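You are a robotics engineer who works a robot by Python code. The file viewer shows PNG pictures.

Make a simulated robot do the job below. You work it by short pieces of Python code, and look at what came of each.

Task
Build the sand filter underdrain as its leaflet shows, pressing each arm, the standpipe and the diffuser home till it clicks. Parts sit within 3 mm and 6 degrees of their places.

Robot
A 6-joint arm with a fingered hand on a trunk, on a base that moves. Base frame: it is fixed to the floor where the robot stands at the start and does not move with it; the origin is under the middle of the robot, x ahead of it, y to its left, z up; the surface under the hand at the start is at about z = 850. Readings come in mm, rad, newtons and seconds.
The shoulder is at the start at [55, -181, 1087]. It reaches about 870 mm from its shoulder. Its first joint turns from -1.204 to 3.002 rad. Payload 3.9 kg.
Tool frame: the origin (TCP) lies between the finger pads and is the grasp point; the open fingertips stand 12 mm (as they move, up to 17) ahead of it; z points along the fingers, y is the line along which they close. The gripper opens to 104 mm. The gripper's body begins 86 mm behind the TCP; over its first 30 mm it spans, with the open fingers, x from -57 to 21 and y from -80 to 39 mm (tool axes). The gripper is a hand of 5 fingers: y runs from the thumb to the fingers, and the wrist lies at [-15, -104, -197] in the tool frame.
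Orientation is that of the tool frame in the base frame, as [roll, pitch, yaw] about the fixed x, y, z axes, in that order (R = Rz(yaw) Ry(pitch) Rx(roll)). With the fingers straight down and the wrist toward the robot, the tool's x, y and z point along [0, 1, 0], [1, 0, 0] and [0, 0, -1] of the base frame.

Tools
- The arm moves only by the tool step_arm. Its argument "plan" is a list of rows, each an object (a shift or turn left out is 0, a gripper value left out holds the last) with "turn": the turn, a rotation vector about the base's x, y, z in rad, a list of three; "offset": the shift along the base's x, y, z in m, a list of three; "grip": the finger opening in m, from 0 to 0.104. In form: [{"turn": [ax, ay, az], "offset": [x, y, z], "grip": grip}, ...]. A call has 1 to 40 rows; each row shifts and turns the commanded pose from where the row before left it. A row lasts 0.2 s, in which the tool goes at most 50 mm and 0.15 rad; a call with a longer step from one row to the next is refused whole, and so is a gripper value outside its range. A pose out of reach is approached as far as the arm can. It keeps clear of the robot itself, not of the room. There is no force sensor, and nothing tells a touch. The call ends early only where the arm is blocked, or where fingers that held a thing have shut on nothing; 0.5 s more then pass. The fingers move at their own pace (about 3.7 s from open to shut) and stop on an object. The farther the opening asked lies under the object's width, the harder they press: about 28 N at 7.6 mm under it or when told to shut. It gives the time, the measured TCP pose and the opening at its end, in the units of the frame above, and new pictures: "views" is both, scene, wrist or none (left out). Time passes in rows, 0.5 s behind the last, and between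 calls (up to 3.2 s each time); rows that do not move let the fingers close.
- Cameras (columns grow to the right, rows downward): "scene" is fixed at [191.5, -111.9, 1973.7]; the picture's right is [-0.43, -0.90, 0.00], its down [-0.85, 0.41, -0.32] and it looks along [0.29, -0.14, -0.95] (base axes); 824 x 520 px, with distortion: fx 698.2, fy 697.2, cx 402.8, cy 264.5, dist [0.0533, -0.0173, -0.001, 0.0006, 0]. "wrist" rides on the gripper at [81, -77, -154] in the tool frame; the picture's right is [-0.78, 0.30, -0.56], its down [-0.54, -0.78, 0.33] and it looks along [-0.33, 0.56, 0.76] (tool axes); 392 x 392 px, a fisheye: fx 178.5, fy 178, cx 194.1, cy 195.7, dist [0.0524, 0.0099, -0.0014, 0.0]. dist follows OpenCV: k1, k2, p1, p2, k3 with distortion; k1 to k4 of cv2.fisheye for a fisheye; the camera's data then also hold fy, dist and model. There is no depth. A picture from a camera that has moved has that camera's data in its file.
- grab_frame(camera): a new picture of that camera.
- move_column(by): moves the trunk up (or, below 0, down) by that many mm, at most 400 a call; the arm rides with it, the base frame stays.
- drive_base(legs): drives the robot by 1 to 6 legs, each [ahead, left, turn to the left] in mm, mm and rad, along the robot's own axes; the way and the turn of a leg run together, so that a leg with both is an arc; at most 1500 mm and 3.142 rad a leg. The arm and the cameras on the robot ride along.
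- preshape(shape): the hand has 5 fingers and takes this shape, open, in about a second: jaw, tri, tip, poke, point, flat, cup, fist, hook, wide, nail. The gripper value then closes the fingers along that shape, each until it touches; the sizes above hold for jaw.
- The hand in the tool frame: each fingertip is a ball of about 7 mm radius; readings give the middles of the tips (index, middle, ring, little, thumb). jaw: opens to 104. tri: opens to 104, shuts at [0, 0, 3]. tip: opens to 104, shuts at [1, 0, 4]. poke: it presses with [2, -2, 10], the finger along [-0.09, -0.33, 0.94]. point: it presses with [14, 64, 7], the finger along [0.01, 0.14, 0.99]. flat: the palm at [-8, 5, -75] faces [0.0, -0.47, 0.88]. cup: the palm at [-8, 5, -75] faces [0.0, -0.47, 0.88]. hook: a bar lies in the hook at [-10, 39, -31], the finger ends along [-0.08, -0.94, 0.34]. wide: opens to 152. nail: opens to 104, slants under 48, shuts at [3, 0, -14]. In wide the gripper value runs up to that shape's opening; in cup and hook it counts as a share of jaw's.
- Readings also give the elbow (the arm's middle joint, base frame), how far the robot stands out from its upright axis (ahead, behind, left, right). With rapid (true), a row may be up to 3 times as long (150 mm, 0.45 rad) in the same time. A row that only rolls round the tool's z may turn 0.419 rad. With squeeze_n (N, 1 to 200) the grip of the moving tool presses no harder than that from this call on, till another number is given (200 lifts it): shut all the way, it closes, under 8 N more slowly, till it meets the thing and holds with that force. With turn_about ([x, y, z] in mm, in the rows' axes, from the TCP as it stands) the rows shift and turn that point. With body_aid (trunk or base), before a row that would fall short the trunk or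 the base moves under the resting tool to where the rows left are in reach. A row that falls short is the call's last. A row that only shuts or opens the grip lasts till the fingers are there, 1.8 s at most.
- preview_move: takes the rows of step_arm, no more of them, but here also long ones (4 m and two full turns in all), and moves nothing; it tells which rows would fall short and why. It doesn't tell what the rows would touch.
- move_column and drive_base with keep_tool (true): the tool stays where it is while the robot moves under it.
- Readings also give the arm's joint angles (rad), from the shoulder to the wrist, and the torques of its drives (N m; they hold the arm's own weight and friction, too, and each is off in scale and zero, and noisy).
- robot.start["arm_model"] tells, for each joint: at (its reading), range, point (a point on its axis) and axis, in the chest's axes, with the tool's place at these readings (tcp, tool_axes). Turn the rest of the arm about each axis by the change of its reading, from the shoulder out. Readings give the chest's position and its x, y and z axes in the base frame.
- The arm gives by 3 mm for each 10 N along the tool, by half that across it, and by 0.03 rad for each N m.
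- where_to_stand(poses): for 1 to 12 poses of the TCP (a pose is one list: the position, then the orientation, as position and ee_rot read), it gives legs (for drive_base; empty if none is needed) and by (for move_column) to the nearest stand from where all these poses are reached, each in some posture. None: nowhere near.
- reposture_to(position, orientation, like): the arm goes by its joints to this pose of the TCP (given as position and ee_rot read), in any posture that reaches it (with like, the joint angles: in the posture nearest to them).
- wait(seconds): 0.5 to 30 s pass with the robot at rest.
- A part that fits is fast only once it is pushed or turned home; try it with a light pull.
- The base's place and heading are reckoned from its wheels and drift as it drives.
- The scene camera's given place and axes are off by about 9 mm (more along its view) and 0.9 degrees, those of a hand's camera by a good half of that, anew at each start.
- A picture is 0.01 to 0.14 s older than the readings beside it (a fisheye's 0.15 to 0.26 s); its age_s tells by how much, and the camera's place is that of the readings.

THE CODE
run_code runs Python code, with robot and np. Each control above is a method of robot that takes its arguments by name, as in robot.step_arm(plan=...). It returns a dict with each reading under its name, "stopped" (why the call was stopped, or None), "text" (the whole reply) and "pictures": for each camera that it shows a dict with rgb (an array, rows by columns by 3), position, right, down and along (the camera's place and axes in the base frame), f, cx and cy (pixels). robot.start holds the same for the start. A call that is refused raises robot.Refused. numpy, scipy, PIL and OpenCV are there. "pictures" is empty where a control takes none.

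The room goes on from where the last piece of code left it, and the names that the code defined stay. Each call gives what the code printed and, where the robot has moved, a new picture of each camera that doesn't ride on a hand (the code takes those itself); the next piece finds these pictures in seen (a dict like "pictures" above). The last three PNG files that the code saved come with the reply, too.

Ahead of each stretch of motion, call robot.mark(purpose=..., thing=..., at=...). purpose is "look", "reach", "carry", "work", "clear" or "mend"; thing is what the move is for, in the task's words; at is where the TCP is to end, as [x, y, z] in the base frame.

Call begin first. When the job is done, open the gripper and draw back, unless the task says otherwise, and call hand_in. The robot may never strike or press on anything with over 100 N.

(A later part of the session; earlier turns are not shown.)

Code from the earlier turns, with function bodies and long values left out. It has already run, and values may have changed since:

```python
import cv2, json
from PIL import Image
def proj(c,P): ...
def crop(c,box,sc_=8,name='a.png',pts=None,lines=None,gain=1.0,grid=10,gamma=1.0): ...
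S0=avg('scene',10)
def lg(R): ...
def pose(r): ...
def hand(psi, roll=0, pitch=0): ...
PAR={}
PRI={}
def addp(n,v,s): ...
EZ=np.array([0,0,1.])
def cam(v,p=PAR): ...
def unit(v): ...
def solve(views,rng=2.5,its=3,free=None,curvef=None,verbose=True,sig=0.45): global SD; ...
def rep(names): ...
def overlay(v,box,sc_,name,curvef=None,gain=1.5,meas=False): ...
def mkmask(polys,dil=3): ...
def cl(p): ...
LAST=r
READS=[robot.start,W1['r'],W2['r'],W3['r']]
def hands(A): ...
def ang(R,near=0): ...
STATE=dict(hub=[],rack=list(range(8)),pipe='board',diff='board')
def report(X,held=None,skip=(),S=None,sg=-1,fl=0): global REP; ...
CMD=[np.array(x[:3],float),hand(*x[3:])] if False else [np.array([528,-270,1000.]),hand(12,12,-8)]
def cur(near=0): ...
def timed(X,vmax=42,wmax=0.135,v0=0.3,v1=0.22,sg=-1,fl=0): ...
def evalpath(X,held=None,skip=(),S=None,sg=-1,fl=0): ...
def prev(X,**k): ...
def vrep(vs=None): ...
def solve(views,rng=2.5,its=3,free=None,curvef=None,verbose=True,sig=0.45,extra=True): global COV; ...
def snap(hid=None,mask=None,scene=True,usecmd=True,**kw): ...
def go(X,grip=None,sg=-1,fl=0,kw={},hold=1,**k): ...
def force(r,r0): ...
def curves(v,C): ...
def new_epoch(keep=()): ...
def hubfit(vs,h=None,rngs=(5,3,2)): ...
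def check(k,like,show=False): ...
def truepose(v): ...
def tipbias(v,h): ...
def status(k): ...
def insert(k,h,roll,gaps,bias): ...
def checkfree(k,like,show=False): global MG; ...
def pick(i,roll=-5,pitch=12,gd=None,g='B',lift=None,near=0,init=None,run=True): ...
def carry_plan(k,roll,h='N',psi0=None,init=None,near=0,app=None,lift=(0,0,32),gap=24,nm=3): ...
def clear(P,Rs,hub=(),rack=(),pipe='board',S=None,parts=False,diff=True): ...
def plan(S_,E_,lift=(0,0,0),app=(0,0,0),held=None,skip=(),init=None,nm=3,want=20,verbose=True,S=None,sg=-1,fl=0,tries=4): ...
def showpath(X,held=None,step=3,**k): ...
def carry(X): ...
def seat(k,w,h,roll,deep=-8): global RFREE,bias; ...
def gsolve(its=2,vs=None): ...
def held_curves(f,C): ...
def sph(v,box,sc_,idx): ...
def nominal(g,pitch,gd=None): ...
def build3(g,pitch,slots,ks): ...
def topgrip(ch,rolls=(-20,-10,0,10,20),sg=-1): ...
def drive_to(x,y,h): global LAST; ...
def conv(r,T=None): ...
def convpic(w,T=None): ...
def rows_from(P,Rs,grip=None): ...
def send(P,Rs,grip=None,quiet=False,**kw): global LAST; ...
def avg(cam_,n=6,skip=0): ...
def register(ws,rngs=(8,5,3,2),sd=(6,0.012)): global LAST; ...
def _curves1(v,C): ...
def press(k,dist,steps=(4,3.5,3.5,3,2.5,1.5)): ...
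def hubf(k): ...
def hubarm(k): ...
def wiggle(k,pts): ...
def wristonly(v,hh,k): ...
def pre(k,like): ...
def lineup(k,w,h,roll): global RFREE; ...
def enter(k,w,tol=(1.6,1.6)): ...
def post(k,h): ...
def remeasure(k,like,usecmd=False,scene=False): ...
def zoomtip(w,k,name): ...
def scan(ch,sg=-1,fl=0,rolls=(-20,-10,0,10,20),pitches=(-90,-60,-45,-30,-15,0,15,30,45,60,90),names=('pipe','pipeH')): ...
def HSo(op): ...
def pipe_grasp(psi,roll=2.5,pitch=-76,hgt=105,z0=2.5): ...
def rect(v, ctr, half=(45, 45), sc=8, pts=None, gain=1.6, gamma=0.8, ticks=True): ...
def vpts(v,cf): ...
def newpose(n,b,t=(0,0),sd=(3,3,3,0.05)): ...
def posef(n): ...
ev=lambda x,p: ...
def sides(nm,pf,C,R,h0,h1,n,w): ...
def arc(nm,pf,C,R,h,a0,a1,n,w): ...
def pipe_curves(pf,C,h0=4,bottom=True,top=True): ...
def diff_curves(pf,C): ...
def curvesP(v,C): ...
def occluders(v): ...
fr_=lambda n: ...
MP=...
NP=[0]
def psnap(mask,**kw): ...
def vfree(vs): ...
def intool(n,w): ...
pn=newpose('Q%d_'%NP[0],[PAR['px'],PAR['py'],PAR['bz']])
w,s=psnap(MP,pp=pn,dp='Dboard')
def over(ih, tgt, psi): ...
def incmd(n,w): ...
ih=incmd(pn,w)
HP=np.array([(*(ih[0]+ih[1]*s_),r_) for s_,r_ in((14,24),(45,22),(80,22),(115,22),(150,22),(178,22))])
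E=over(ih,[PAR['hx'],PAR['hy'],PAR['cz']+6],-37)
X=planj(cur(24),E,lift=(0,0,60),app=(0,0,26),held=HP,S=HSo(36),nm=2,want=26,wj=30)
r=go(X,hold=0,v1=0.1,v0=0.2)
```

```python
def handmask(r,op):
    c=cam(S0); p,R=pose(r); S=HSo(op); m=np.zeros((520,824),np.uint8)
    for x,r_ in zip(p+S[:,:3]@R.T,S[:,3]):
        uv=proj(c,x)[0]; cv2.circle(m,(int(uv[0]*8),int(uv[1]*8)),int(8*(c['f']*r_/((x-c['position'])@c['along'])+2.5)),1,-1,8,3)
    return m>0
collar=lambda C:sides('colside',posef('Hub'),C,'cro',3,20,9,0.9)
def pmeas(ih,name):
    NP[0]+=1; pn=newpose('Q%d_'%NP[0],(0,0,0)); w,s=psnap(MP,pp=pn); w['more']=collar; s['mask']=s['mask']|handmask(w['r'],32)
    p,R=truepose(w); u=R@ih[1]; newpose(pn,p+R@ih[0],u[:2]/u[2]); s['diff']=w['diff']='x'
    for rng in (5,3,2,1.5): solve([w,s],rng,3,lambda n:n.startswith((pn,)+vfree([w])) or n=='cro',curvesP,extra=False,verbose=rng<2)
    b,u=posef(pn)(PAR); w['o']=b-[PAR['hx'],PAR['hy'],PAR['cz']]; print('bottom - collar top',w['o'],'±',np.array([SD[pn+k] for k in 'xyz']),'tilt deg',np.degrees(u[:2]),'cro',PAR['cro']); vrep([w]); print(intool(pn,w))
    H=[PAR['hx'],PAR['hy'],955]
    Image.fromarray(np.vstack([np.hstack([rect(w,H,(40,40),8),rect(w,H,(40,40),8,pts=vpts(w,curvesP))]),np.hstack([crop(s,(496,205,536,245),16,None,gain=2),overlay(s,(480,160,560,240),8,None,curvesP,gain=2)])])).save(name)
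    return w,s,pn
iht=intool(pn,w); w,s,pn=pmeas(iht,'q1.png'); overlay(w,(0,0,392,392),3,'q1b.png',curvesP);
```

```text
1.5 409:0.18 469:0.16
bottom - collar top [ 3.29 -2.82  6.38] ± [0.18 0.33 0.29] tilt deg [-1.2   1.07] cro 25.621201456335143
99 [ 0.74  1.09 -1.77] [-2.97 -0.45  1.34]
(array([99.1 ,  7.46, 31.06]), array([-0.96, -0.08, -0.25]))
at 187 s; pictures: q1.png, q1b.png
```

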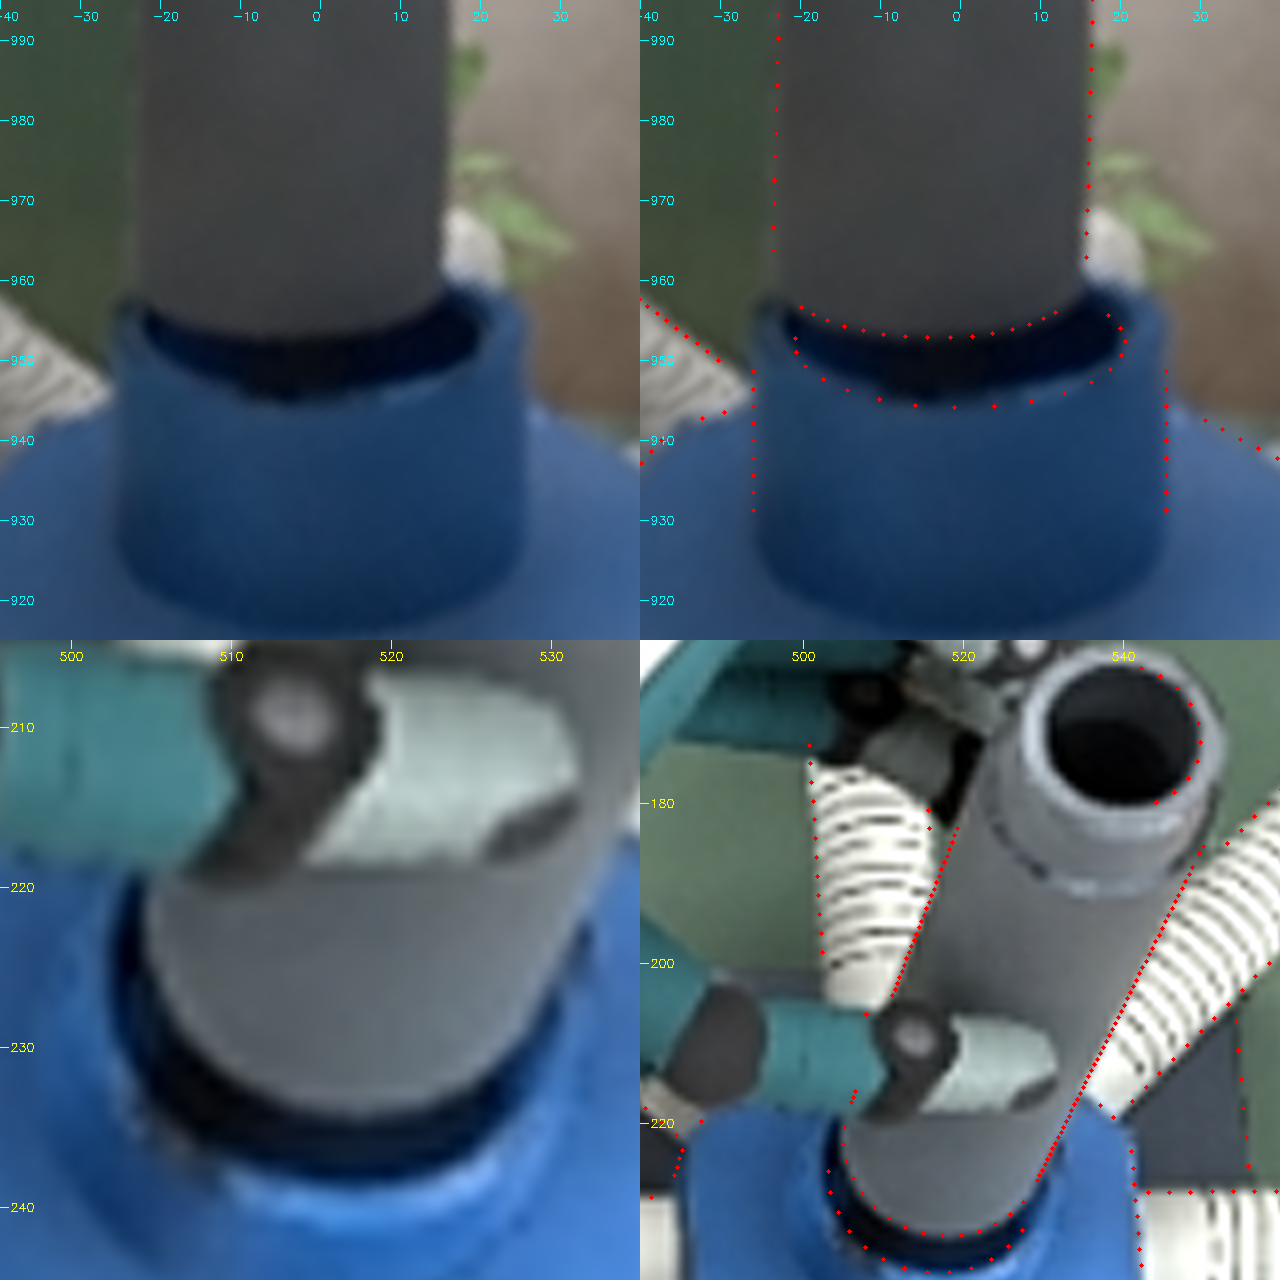

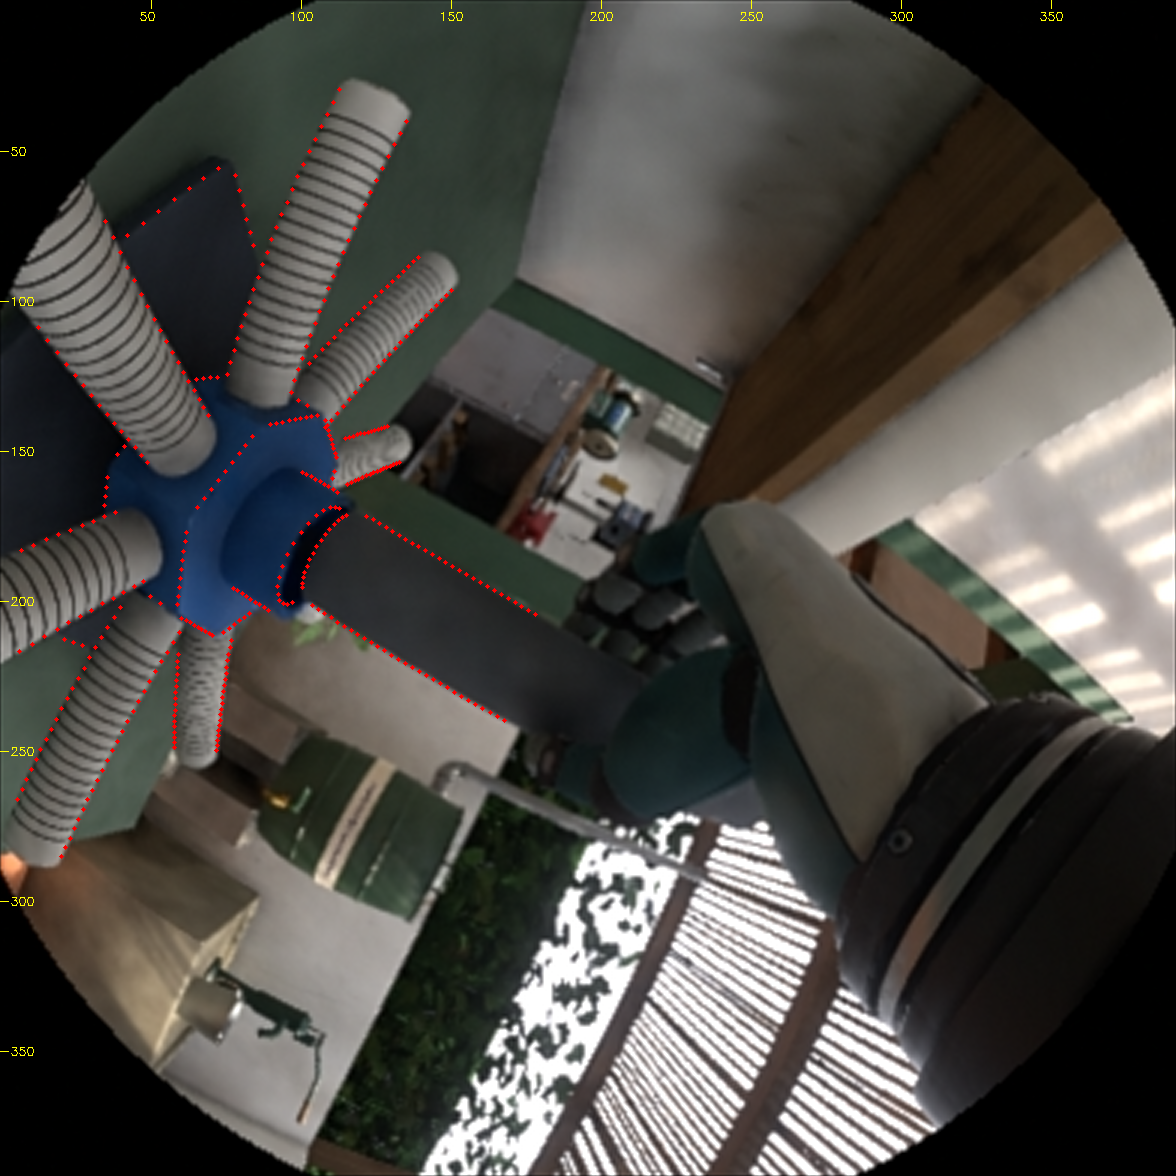

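```python
ih=incmd(pn,w); iht=intool(pn,w); E=over(ih,[PAR['hx'],PAR['hy'],PAR['cz']+2.4],-37); c_=cur(-37); print(E-c_)
Y=np.array([c_+(E-c_)*[.6,.6,.25,.6,.6,.6],c_+(E-c_)*[1,1,.65,1,1,1],E]); r=send(Y[:,:3],hands(Y[:,3:])); RFREE=LAST
```

```text
[-1.1   0.86 -3.93  0.    1.6   0.14]
t 187.4 3 rows; pos [ 486.4  -453.41 1061.7 ] err [2.01 0.83 1.83] mrad [ 6.02 -5.23 -2.18] grip 28.9
at 187 s; pictures: scene
```

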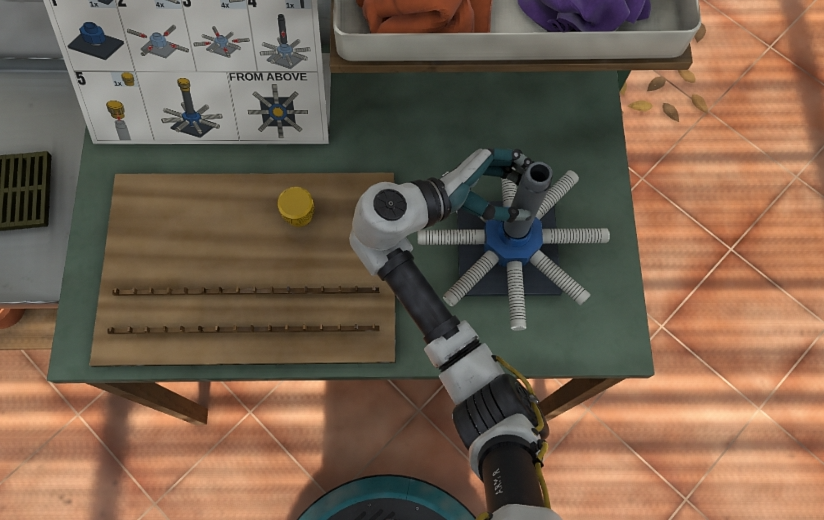

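```python
w,s,pn=pmeas(iht,'q2.png')
```

```text
1.5 429:0.18 474:0.16
bottom - collar top [-0.15  0.65  0.7 ] ± [0.16 0.32 0.32] tilt deg [ 0.04 -0.19] cro 25.713833287742066
101 [ 0.69  1.52 -1.28] [-2.93 -1.21  0.17]
(array([101.62,   7.64,  31.92]), array([-0.96, -0.08, -0.25]))
at 187 s; pictures: q2.png
```

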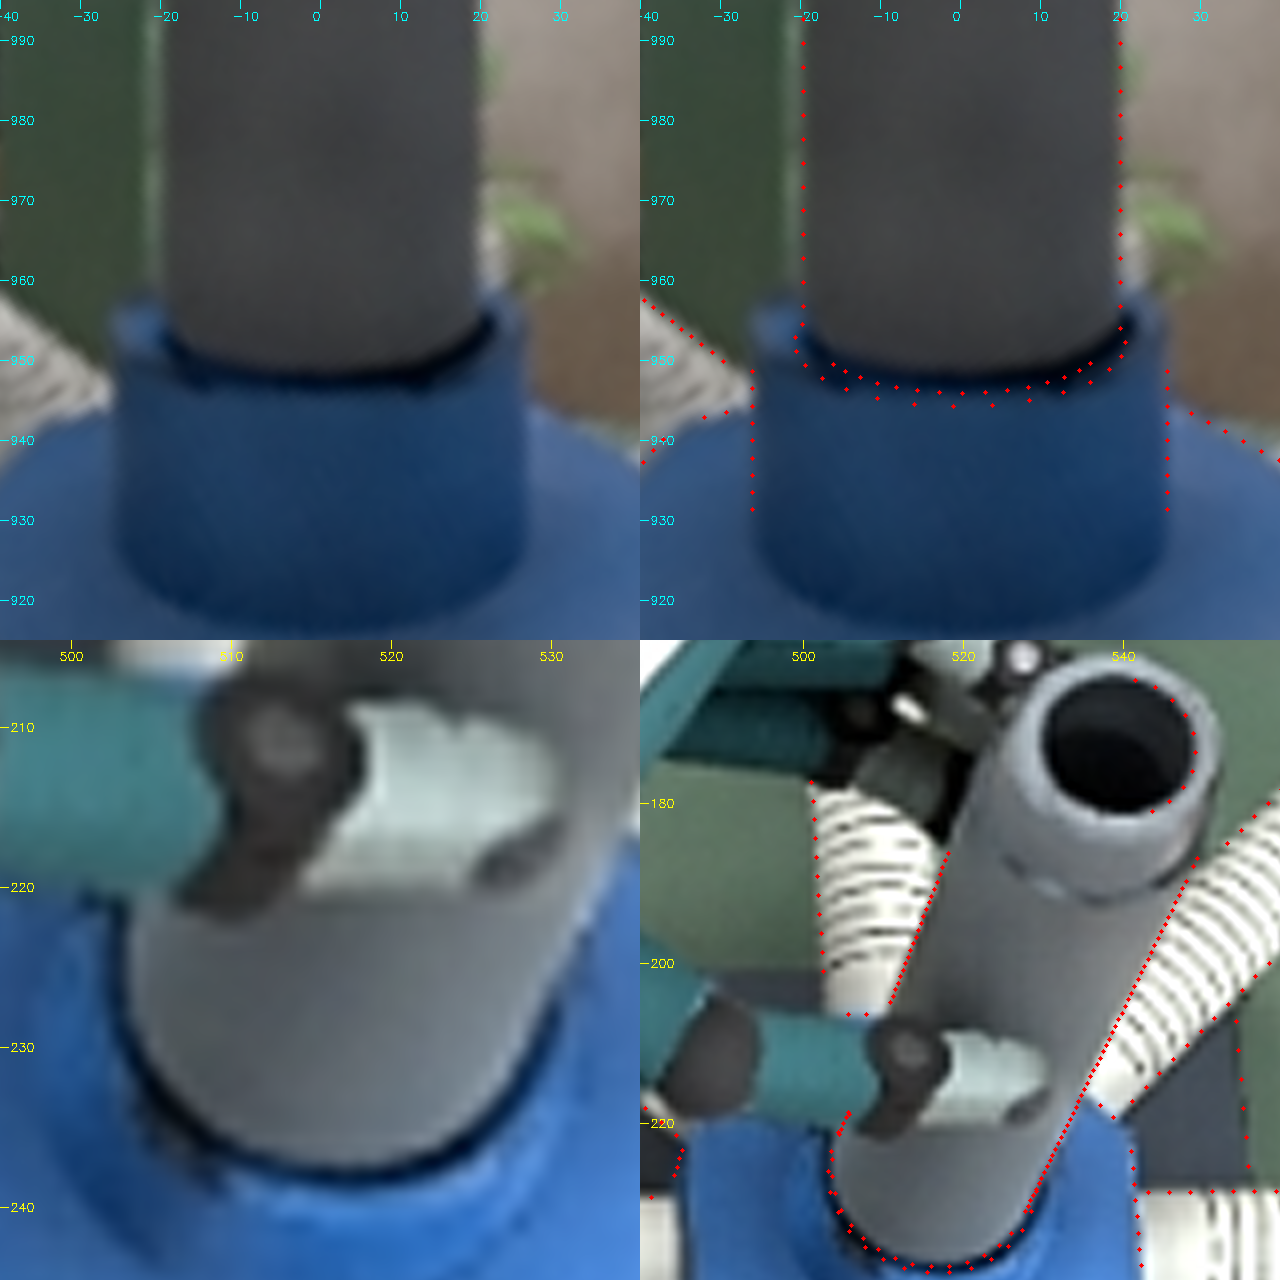

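```python
p,R=truepose(w); u=R@iht[1]; newpose(pn,p+R@iht[0],u[:2]/u[2],sd=(2,2,0.3,0.03)); w['drop']=('harmring','colin','Pbot'); s['drop']=('harmring','colin','board')
print('from grip',p+R@iht[0]-[PAR['hx'],PAR['hy'],PAR['cz']])
for drop in (('Pbot',),()):
    s['drop']=('harmring','colin','board')+drop
    for rng in (1.5,1.0): solve([w,s],rng,3,lambda n:n.startswith((pn,)+vfree([w])),curvesP,extra=False,verbose=False)
    b,u=posef(pn)(PAR); print(b-[PAR['hx'],PAR['hy'],PAR['cz']],np.degrees(u[:2]),intool(pn,w))
```

```text
from grip [-0.    0.78  3.36]
[-0.07  0.41  3.34] [-0.16  0.19] (array([99.01,  7.63, 31.3 ]), array([-0.96, -0.09, -0.25]))
[-0.07  0.65  3.28] [-0.16  0.09] (array([99.14,  7.54, 31.17]), array([-0.96, -0.08, -0.25]))
at 187 s; pictures: none, as the robot has not moved
```

```python
def vstat():
    r=LAST; p,R=pose(r); e=p-CMD[0]; print('t %.1f'%r['time_s'],'z %.1f cmd %.1f'%(p[2],CMD[0][2]),'err',e,'mrad',(lg(R@CMD[1].T)*1000).round(),'F',force(r,RFREE),'grip',r['grip_width']); return e
def vmove(pts):
    send(CMD[0]+np.array(pts,float),[CMD[1]]*len(pts),quiet=True); return vstat()
ZC0=CMD[0][2]
robot.mark(purpose='work',thing='standpipe',at=cl(CMD[0]-[0,0,26]))
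e=vmove([(0,-0.45,-t) for t in (0.8,2.5,5,8.5,12)])
if e[2]<3.2 and force(LAST,RFREE)[2]>-5:
    RFREE=LAST; e=vmove([(0,0,-t) for t in (4,8,11.5,15,18,20.5,22)])
```

```text
t 188.7 z 1049.1 cmd 1047.9 err [0.01 0.79 1.23] mrad [ 6. -5. -2.] F [-0.61 -0.6  -0.26] grip 28.5
t 190.3 z 1034.1 cmd 1025.9 err [2.01 0.88 8.23] mrad [ -3. -10.  -3.] F [ -1.9   -0.61 -14.74] grip 28.5
at 190 s; pictures: scene
```

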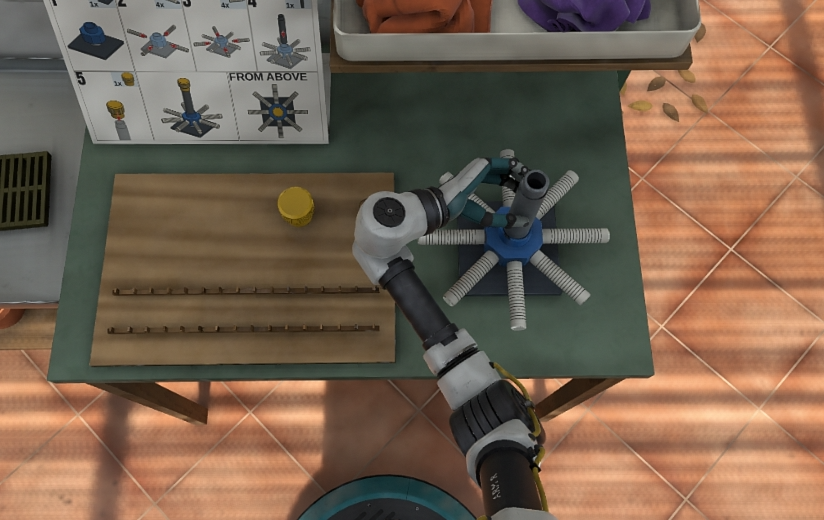

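```python
def pseat(name,z0=930,op=32,mask=None):
    NP[0]+=1; pn=newpose('Q%d_'%NP[0],(PAR['hx'],PAR['hy'],z0),sd=(0.4,0.4,5,0.03)); w,s=psnap(MP if mask is None else mask,pp=pn,pkw=dict(h0=30,bottom=False)); w['more']=collar; s['mask']=s['mask']|handmask(w['r'],op)
    c=cam(s); uv=proj(c,[PAR['hx'],PAR['hy'],z0+PAR['pL']])[0]; m=np.zeros((520,824),np.uint8); cv2.circle(m,(int(uv[0]),int(uv[1])),13,1,-1); s['mask']&=m==0
    s['diff']=w['diff']='x'; w['drop']=('harmring','colin'); s['drop']=('harmring','colin','board')
    for rng in (3,2,1.5): solve([w,s],rng,3,lambda n:n.startswith((pn,)+vfree([w])),curvesP,extra=False,verbose=False)
    b,u=posef(pn)(PAR); print('bottom',b-[PAR['hx'],PAR['hy'],0],'±',np.array([SD[pn+k] for k in 'xyz']),'tilt deg',np.degrees(u[:2]),intool(pn,w))
    Image.fromarray(np.hstack([rect(w,[PAR['hx'],PAR['hy'],985],(64,64),5,pts=vpts(w,curvesP)),overlay(s,(485,165,565,245),8,None,curvesP,gain=2)])).save(name); return w,s,pn
w,s,pn=pseat('q3.png')
```

```text
bottom [ -0.23  -0.11 930.78] ± [0.24 0.32 1.47] tilt deg [0.12 0.02] (array([97.34,  6.28, 30.07]), array([-0.97, -0.07, -0.25]))
at 190 s; pictures: q3.png
```

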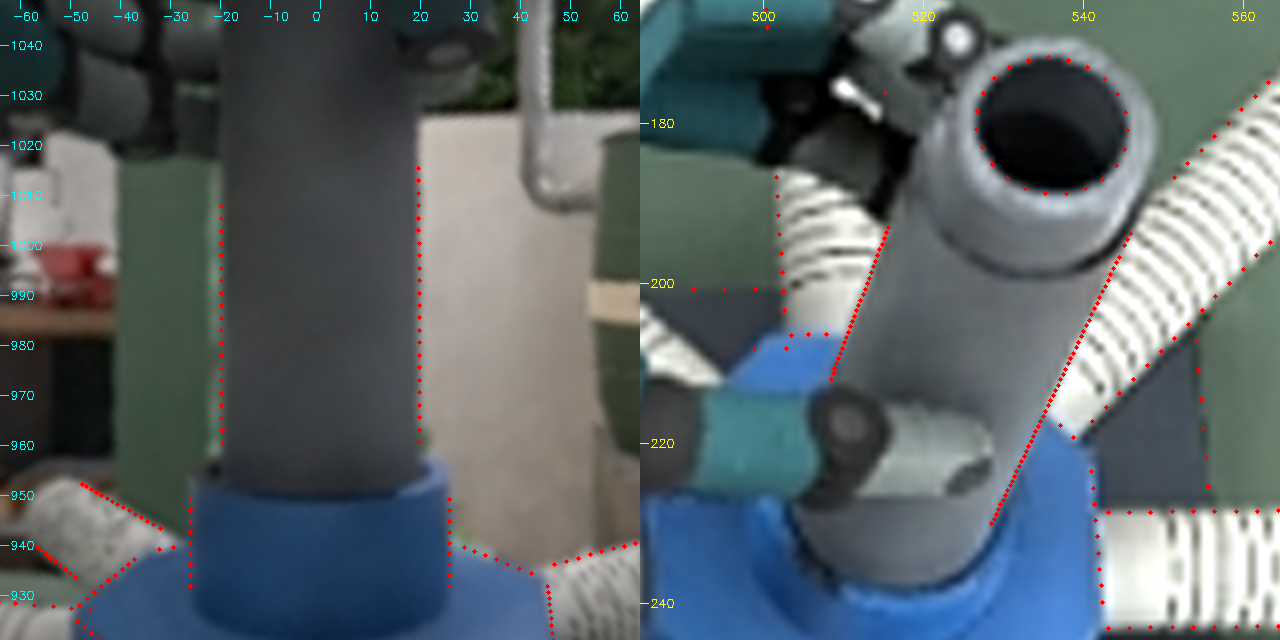

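```python
e=vmove([(0,0,-1.6),(0,0,-3)])
zseat=ZC0-25.8; g=zseat+3.6-CMD[0][2]; print(g)
e=vmove([(0,0,t) for t in (4,g-5,g-2.5,g-0.9,g)])
```

```text
t 191.1 z 1033.8 cmd 1022.9 err [ 1.71  0.78 10.93] mrad [ -9. -13.  -3.] F [ -0.9   -0.18 -20.2 ] grip 28.4
14.799999999999955
t 192.3 z 1036.3 cmd 1037.7 err [ 1.11  0.39 -1.37] mrad [14.  3. -1.] F [-1.49  1.04  5.41] grip 28.5
at 192 s; pictures: scene
```

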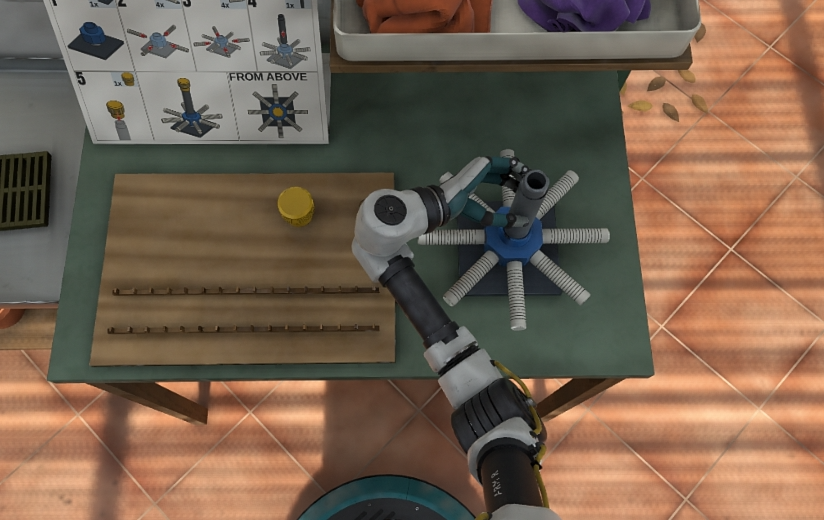

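```python
pn0=pn; w,s,pn=pseat('q4.png')
for n_ in (pn0,pn): b,u=posef(n_)(PAR); print(proj(cam(s),b+u*PAR['pL']))
for r in READS[-6:]: print(r['joint torques'],r['joint angles'])
```

```text
bottom [ -0.19  -0.16 930.87] ± [0.24 0.32 1.45] tilt deg [0.07 0.06] (array([98.41,  8.24, 30.7 ]), array([-0.96, -0.09, -0.25]))
[[536.   180.21]]
[[536.   180.27]]
[11.12, 9.22, -0.38, 6.12, -1.48, 0.13, -0.01] [0.321, 0.442, 0.0, 1.335, -0.93, -1.759, 0.044]
[10.91, 8.2, -0.13, 6.48, -1.68, 0.12, 0.03] [0.321, 0.438, 0.0, 1.337, -0.915, -1.766, 0.028]
[10.79, 8.25, -0.22, 5.97, -1.68, -0.02, -0.01] [0.311, 0.429, 0.0, 1.312, -0.916, -1.751, 0.059]
[5.18, 3.18, -0.18, 3.0, 1.74, -0.24, 0.34] [0.311, 0.417, 0.0, 1.258, -0.93, -1.719, 0.106]
[4.48, 0.79, -0.12, 1.18, 2.91, -0.05, 0.51] [0.311, 0.417, 0.0, 1.248, -0.932, -1.714, 0.115]
[12.17, 10.1, -0.14, 7.77, -2.64, -0.42, -0.18] [0.309, 0.421, 0.0, 1.283, -0.915, -1.737, 0.079]
at 192 s; pictures: q4.png
```

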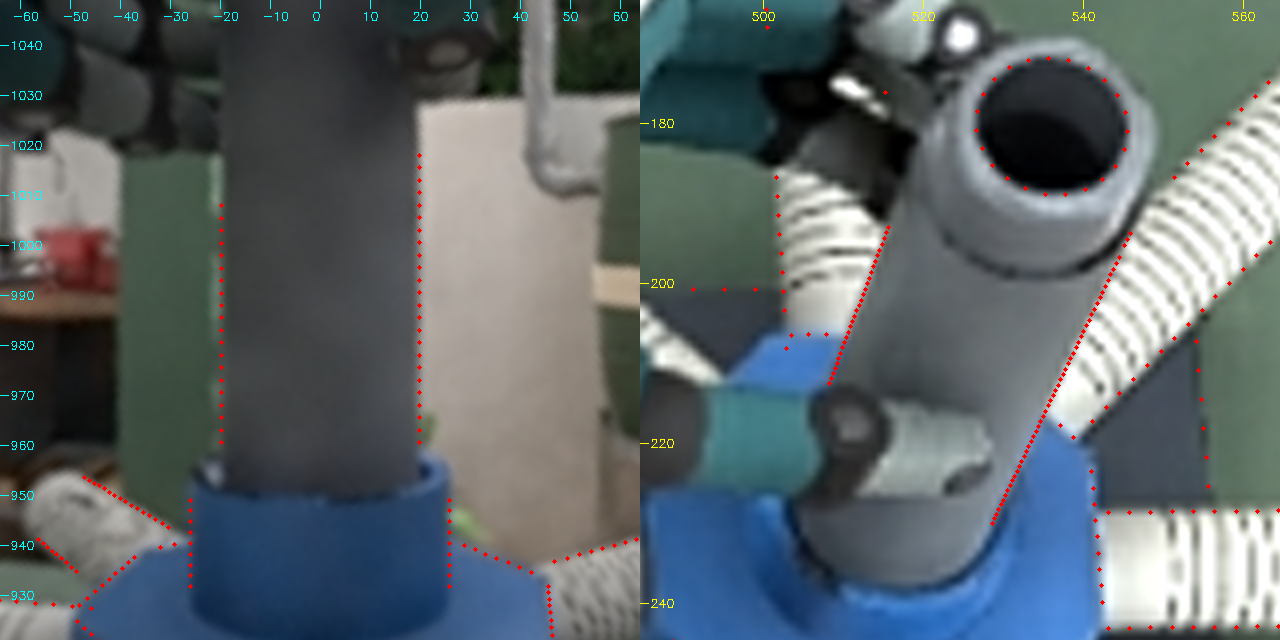

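```python
PN=pn; STATE['pipe']='hub'
def diff_grasp(psi,roll=2,pitch=-58,hgt=39,lat=2.5,at=None):
    R=hand(psi,roll,pitch); b=np.array([PAR['dx'],PAR['dy'],PAR['bz']]) if at is None else np.array(at); return np.r_[b+EZ*hgt-unit(R[:,2]*[1,1,0])*lat,psi,roll,pitch]
for pt in (-55,-59,-63):
  for ro in (-4,2):
    s1='pitch %d roll %d pick:'%(pt,ro)
    for psi in range(-10,70,10):
        G=diff_grasp(psi,ro,pt); q,ql,o=evalpath(G[None],S=HSo(80)); s1+=' %d:%.2f/%d/%d'%(psi,ql[0],o['rail'][0],o['table'][0])
    s1+='\n      place:'
    for psi in range(-50,20,10):
        G=np.array([diff_grasp(psi,ro,pt,at=[PAR['hx'],PAR['hy'],z]) for z in (1092,1124,1140)]); q,ql,o=evalpath(G,S=HSo(80)); s1+=' %d:%.2f,%.2f/%d'%(psi,ql[:2].min(),ql[2],o['shelf'].min())
    print(s1)
```

```text
pitch -55 roll -4 pick: -10:-0.22/17/25 0:-0.03/18/25 10:0.07/24/25 20:0.19/18/25 30:0.27/16/25 40:0.24/16/25 50:0.20/16/25 60:0.31/17/25
      place: -50:-0.01,-0.02/101 -40:0.04,0.02/101 -30:0.08,0.06/102 -20:0.13,0.10/106 -10:0.13,-0.18/111 0:-0.33,-0.35/117 10:-0.49,-0.51/120
pitch -55 roll 2 pick: -10:-0.24/26/22 0:-0.06/26/22 10:0.05/33/22 20:0.17/26/22 30:0.25/25/22 40:0.27/25/22 50:0.29/25/22 60:0.37/26/22
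      place: -50:-0.05,-0.07/97 -40:-0.01,-0.02/97 -30:0.03,0.01/98 -20:0.08,0.05/102 -10:0.16,-0.04/107 0:-0.30,-0.32/115 10:-0.46,-0.48/117
pitch -59 roll -4 pick: -10:-0.28/4/22 0:-0.09/5/22 10:0.03/14/22 20:0.15/5/22 30:0.26/3/22 40:0.22/3/22 50:0.08/3/22 60:0.22/5/22
      place: -50:0.01,-0.00/100 -40:0.07,0.05/100 -30:0.12,0.09/102 -20:0.16,0.14/106 -10:0.22,0.19/112 0:-0.28,-0.31/117 10:-0.45,-0.47/121
pitch -59 roll 2 pick: -10:-0.30/13/22 0:-0.11/13/22 10:0.02/22/22 20:0.14/14/22 30:0.25/12/22 40:0.27/12/22 50:0.22/12/22 60:0.29/13/22
      place: -50:-0.03,-0.04/96 -40:0.02,0.01/96 -30:0.07,0.05/98 -20:0.11,0.09/102 -10:0.17,0.14/108 0:-0.26,-0.28/115 10:-0.43,-0.44/118
pitch -63 roll -4 pick: -10:-0.35/-6/9 0:-0.15/-5/9 10:0.00/7/9 20:0.11/-4/9 30:0.22/-9/9 40:0.25/-9/9 50:0.02/-9/9 60:0.13/-6/9
      place: -50:0.03,0.02/99 -40:0.09,0.08/99 -30:0.15,0.13/101 -20:0.20,0.17/106 -10:0.25,0.22/112 0:-0.23,-0.26/117 10:-0.41,-0.43/122
pitch -63 roll 2 pick: -10:-0.36/1/18 0:-0.16/1/18 10:-0.00/12/18 20:0.10/2/18 30:0.22/0/18 40:0.28/0/18 50:0.12/0/18 60:0.20/1/18
      place: -50:-0.00,-0.02/95 -40:0.05,0.04/95 -30:0.10,0.08/98 -20:0.15,0.12/102 -10:0.20,0.17/108 0:-0.22,-0.24/115 10:-0.39,-0.41/119
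at 192 s; pictures: none, as the robot has not moved
```

```python
G=diff_grasp(29,1,-57); G[:3]+=[-0.4,-0.2,-0.3]; Rg=hand(*G[3:]); S_=cur(-37); hz0=unit(CMD[1][:,2]*[1,1,0])
X=planj(S_,G,lift=tuple(-hz0*70),app=tuple(unit(-Rg[:,2]+EZ*0.9)*60),S=HSo(82),nm=3,want=30,wj=40); print(prev(X)); showpath(X,step=1,S=HSo(82))
Y=timed(X); q,ql,o=evalpath(Y,S=HSo(52)); print(q[::2].round(2)); print({k:v[:8].round() for k,v in o.items() if v[:8].min()<25})
```

```text
path: qual 0.13 (at 0.80) jump 0.01 len 475 zmax 1038 {'table': 22, 'pipe': 19, 'diff': 10, 'rail': 17}
True
15 rows
[ 495. -441. 1038.  -37.    5.  -76.] 0.29 {'pipe': 22}
[ 512. -420. 1037.  -37.    5.  -76.] 0.31 {}
[ 534. -390. 1034.  -34.    5.  -75.] 0.35 {}
[ 557. -356. 1028.  -28.    5.  -73.] 0.38 {}
[ 579. -323. 1021.  -21.    4.  -72.] 0.38 {}
[ 601. -289. 1013.  -14.    4.  -70.] 0.38 {}
[ 623. -255. 1006.   -7.    4.  -68.] 0.33 {}
[ 644. -221.  999.    0.    3.  -66.] 0.27 {}
[ 665. -187.  991.    8.    3.  -64.] 0.22 {}
[ 683. -154.  982.   15.    2.  -62.] 0.18 {}
[ 691. -131.  970.   22.    1.  -60.] 0.15 {}
[ 681. -130.  950.   28.    1.  -58.] 0.14 {}
[ 682. -141.  926.   29.    1.  -57.] 0.18 {'diff': 13}
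[ 686. -149.  909.   29.    1.  -57.] 0.22 {'diff': 10, 'rail': 27}
[ 689. -155.  898.   29.    1.  -57.] 0.25 {'table': 22, 'diff': 10, 'rail': 17}
[[ 0.36  0.37 -0.    1.21 -0.97 -1.71  0.1 ]
 [ 0.48  0.26 -0.    1.07 -1.08 -1.66  0.12]
 [ 0.5   0.12 -0.    1.06 -1.16 -1.5   0.12]
 [ 0.51  0.02 -0.    1.05 -1.2  -1.3   0.1 ]
 [ 0.53 -0.06 -0.    1.   -1.2  -1.08  0.08]
 [ 0.51 -0.1  -0.    1.01 -1.13 -0.86 -0.01]
 [ 0.41 -0.05 -0.    1.05 -1.02 -0.71 -0.06]
 [ 0.43 -0.01 -0.    0.92 -1.09 -0.63  0.08]]
{'pipe': array([  9.,  26.,  58.,  93., 128., 164., 201., 237.])}
at 192 s; pictures: scene
```

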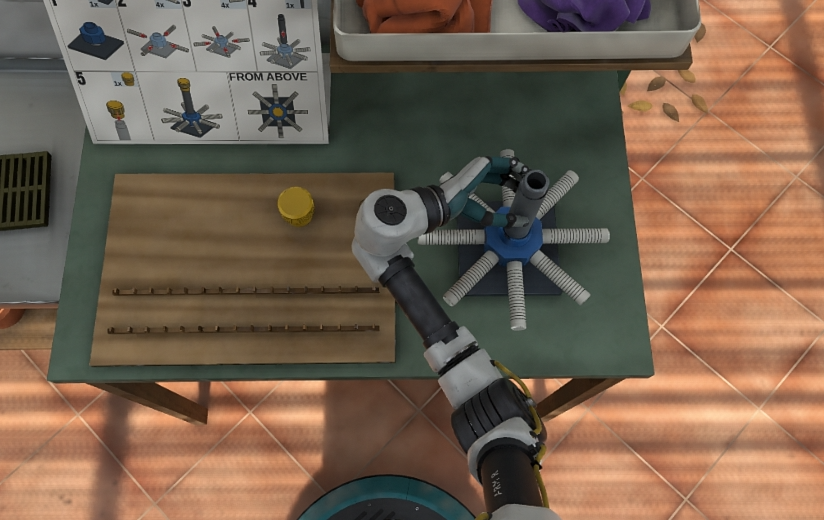

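```python
robot.mark(purpose='clear',thing='standpipe',at=cl(CMD[0]-hz0*50))
r=send([CMD[0]],[CMD[1]],grip=48); assert r['grip_width']>44
robot.mark(purpose='reach',thing='diffuser',at=cl(G[:3]))
r=go(X,grip=80,hold=0,v1=0.12); print(r['fingertips'])
```

```text
t 193.7 1 rows; pos [ 485.29 -454.51 1039.5 ] err [0.91 0.19 1.83] mrad [ 8.66 -0.43 -2.47] grip 48.0  
t 197.3 16 rows; pos [ 688.74 -153.45  898.5 ] err [-0.25  1.28  0.33] mrad [ 1.85  5.9  -2.29] grip 81.5  
[[5.7, 47.4, 3.6], [-10.6, 47.2, 3.7], [-27.0, 46.6, 1.2], [-42.1, 46.9, -14.3], [-0.1, -48.2, 3.0]]
at 197 s; pictures: scene
```

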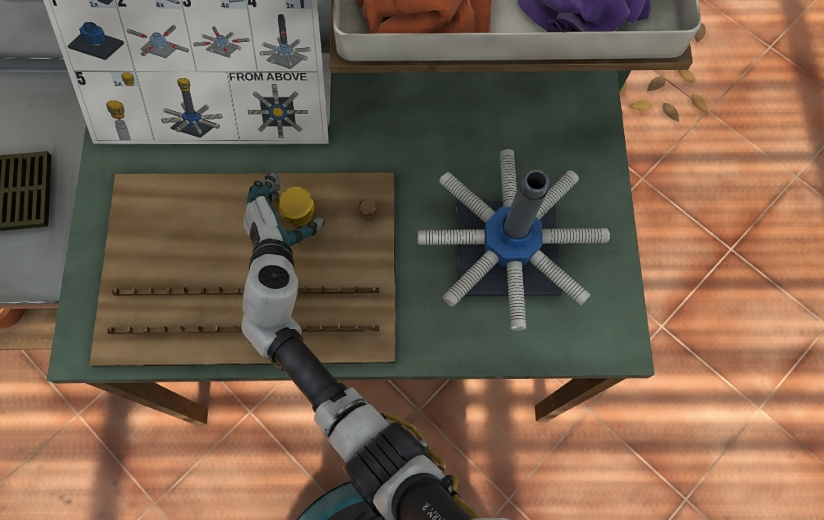

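```python
M80=mkmask([[(188,190),(212,165),(250,163),(325,215),(392,230),(392,392),(300,392),(275,305),(250,275),(205,292),(165,285),(165,260),(198,258),(213,228)]],2)
wd,sd_=psnap(M80,dp='Dboard',pp=PN,pkw=dict(h0=30,bottom=False)); sd_['mask']|=handmask(wd['r'],80); wd['drop']=sd_['drop']=('harmring','colin')
for rng in (3,2,1.5): wd['drop']=('harmring','colin')+(('Dring',) if rng>2 else ()); solve([wd],rng,3,lambda n:n.startswith(vfree([wd])),curvesP,extra=False)
vrep([wd]); p_,R_=pose(wd['r']); print('axis in tool',R_.T@(np.array([PAR['dx'],PAR['dy'],p_[2]])-p_),'height',p_[2]-PAR['bz'],truepose(wd)[0][2]-PAR['bz'])
overlay(wd,(0,0,392,392),3,'d1.png',curvesP); Image.fromarray(np.hstack([rect(wd,[PAR['dx'],PAR['dy'],886],(60,45),6),rect(wd,[PAR['px'],PAR['py'],886],(45,45),6)])).save('d2.png')
```

```text
3 129:0.28
2 221:0.16
1.5 218:0.16
107 [-0.58  1.89 -1.  ] [-0.6  -1.38 -0.87]
axis in tool [-2.19  0.62  3.32] height 39.000621905298885 38.27695123833519
at 197 s; pictures: d1.png, d2.png
```

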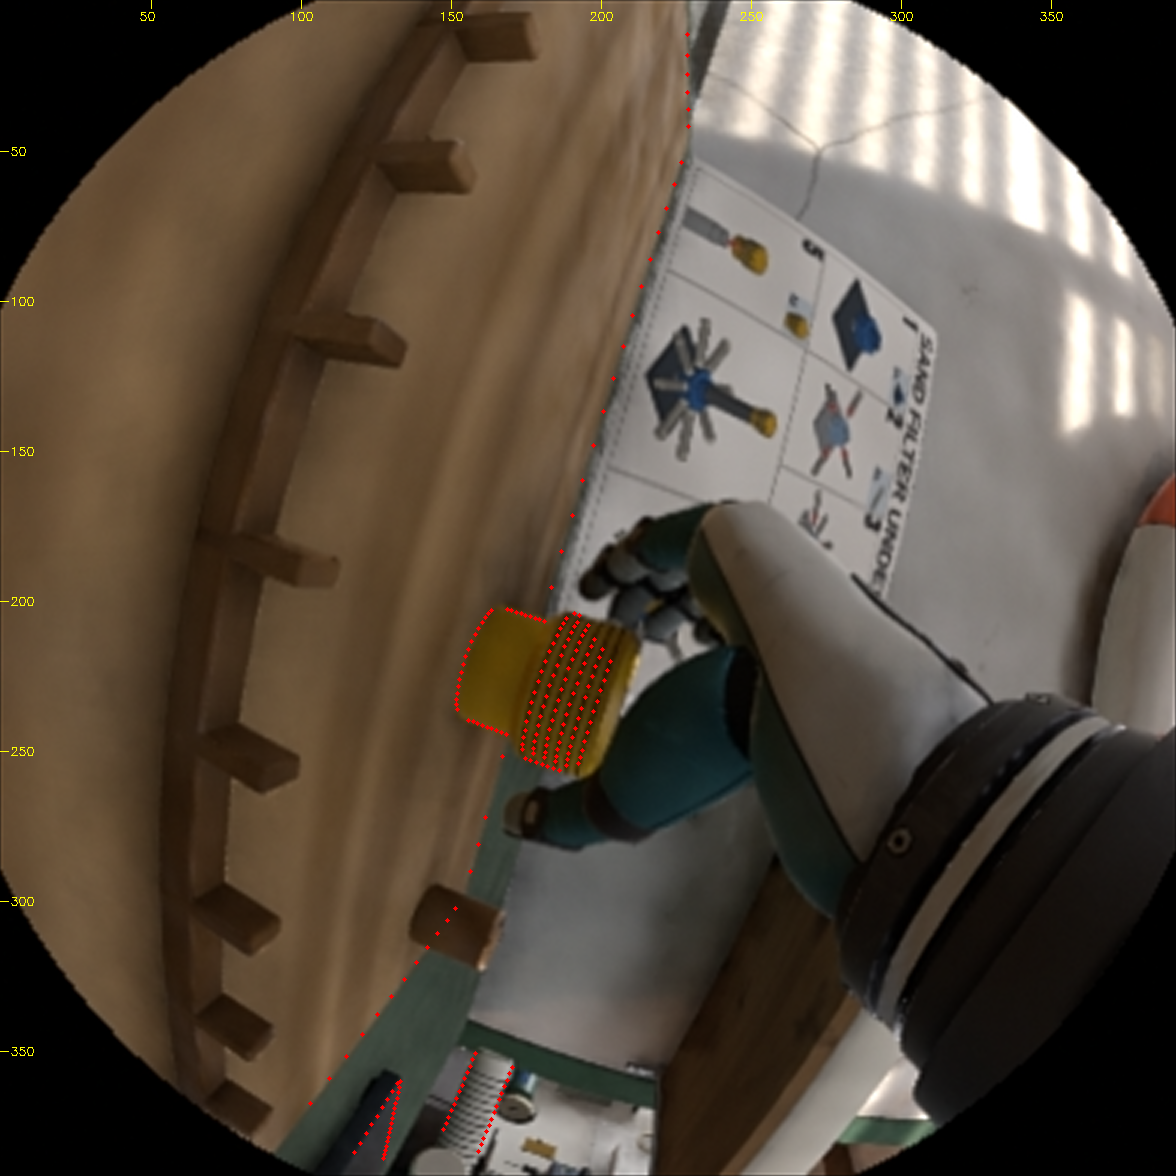

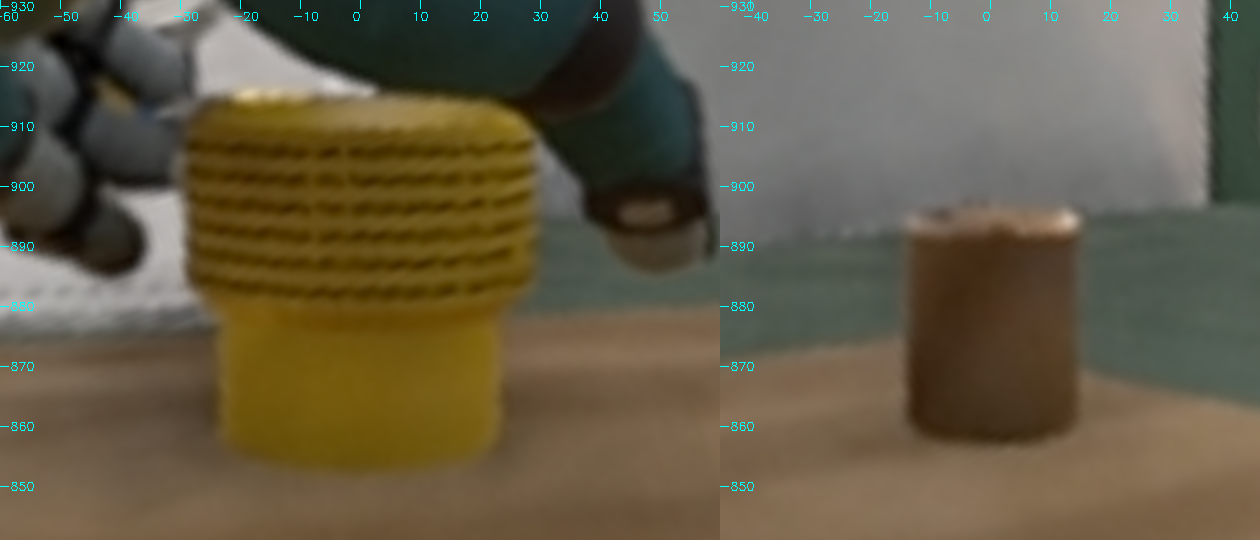

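```python
r=send([CMD[0]],[CMD[1]],grip=0); print(r['fingertips'])
```

```text
t 199.5 1 rows; pos [ 689.14 -153.65  898.9 ] err [0.15 1.08 0.73] mrad [ 1.85  5.9  -2.29] grip 45.1  
[[6.6, 31.0, 4.5], [-11.3, 31.8, 4.6], [-26.2, 24.9, 0.6], [-42.7, 27.2, -11.5], [1.2, -32.6, 2.6]]
at 199 s; pictures: scene
```

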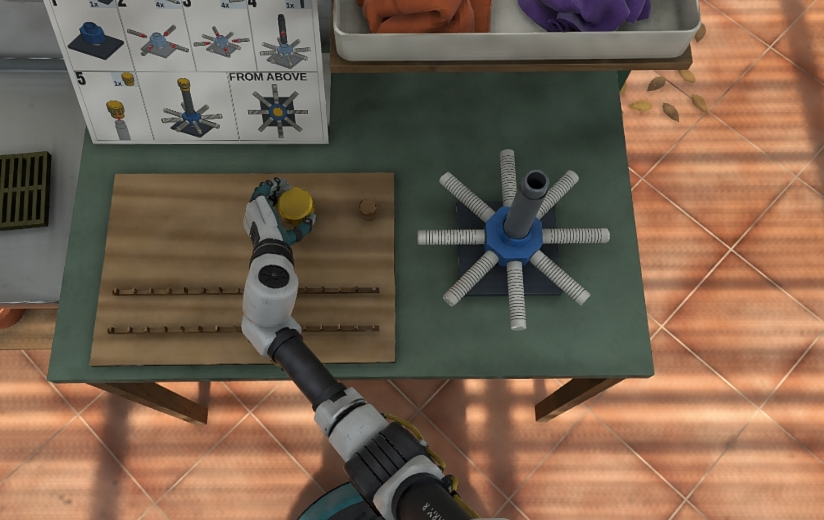

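```python
MD=mkmask([[(184,196),(212,165),(250,163),(325,215),(392,230),(392,392),(300,392),(275,305),(250,275),(205,285),(170,277),(170,252),(197,250),(210,226),(200,214),(184,208)]],1)
def dmeas(ih,name,b0=None,athub=True):
    NP[0]+=1; dn=newpose('Q%d_'%NP[0],(0,0,0)); w,s=psnap(MD,dp=dn,pp=PN,pkw=dict(h0=30,bottom=False)); w['more']=collar; s['mask']=s['mask']|handmask(w['r'],56)
    p,R=truepose(w)
    if b0 is None: u=R@ih[1]; newpose(dn,p+R@ih[0],u[:2]/u[2])
    else: newpose(dn,b0)
    s['drop']=('harmring','colin','board')
    for rng in (4,3,2,1.5,1.2):
        w['drop']=('harmring','colin')+(('Dring',) if rng>1.6 else ()); solve([w,s],rng,3,lambda n:n.startswith((dn,)+vfree([w])) or (athub and n=='pnR'),curvesP,extra=False,verbose=rng<1.3)
    b,u=posef(dn)(PAR); pb,pu=posef(PN)(PAR); top=pb+pu*PAR['pL']; w['o']=b-top
    print('bottom',b,'- pipe top',w['o'],'±',np.array([SD[dn+k] for k in 'xyz']),'tilt deg',np.degrees(u[:2]),'±',np.degrees([SD[dn+'a'],SD[dn+'b']]),'pnR %.2f'%PAR['pnR']); vrep([w]); print(intool(dn,w))
    H=top+EZ*14 if athub else b+EZ*25; c=proj(cam(s),b+u*35)[0].astype(int); bx=(c[0]-40,c[1]-40,c[0]+40,c[1]+40)
    Image.fromarray(np.vstack([np.hstack([rect(w,H,(50,50),6.4),rect(w,H,(50,50),6.4,pts=vpts(w,curvesP))]),np.hstack([crop(s,bx,8,None,gain=1.4),overlay(s,bx,8,None,curvesP,gain=1.4)])])).save(name)
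    return w,s,dn
STATE['diff']='held'; w,s,dn=dmeas(None,'d3.png',[PAR['dx'],PAR['dy'],PAR['bz']],False)
```

```text
1.2 178:0.16 596:0.12
bottom [ 689.72 -156.6   860.8 ] - pipe top [ 206.86  299.71 -260.49] ± [0.56 0.54 0.46] tilt deg [-2.05  0.64] ± [0.73 0.62] pnR 17.50
109 [-1.08  1.12 -1.48] [ 0.23  0.64 -1.95]
(array([28.04,  1.24, 23.7 ]), array([-0.82, -0.05, -0.57]))
at 199 s; pictures: d3.png
```

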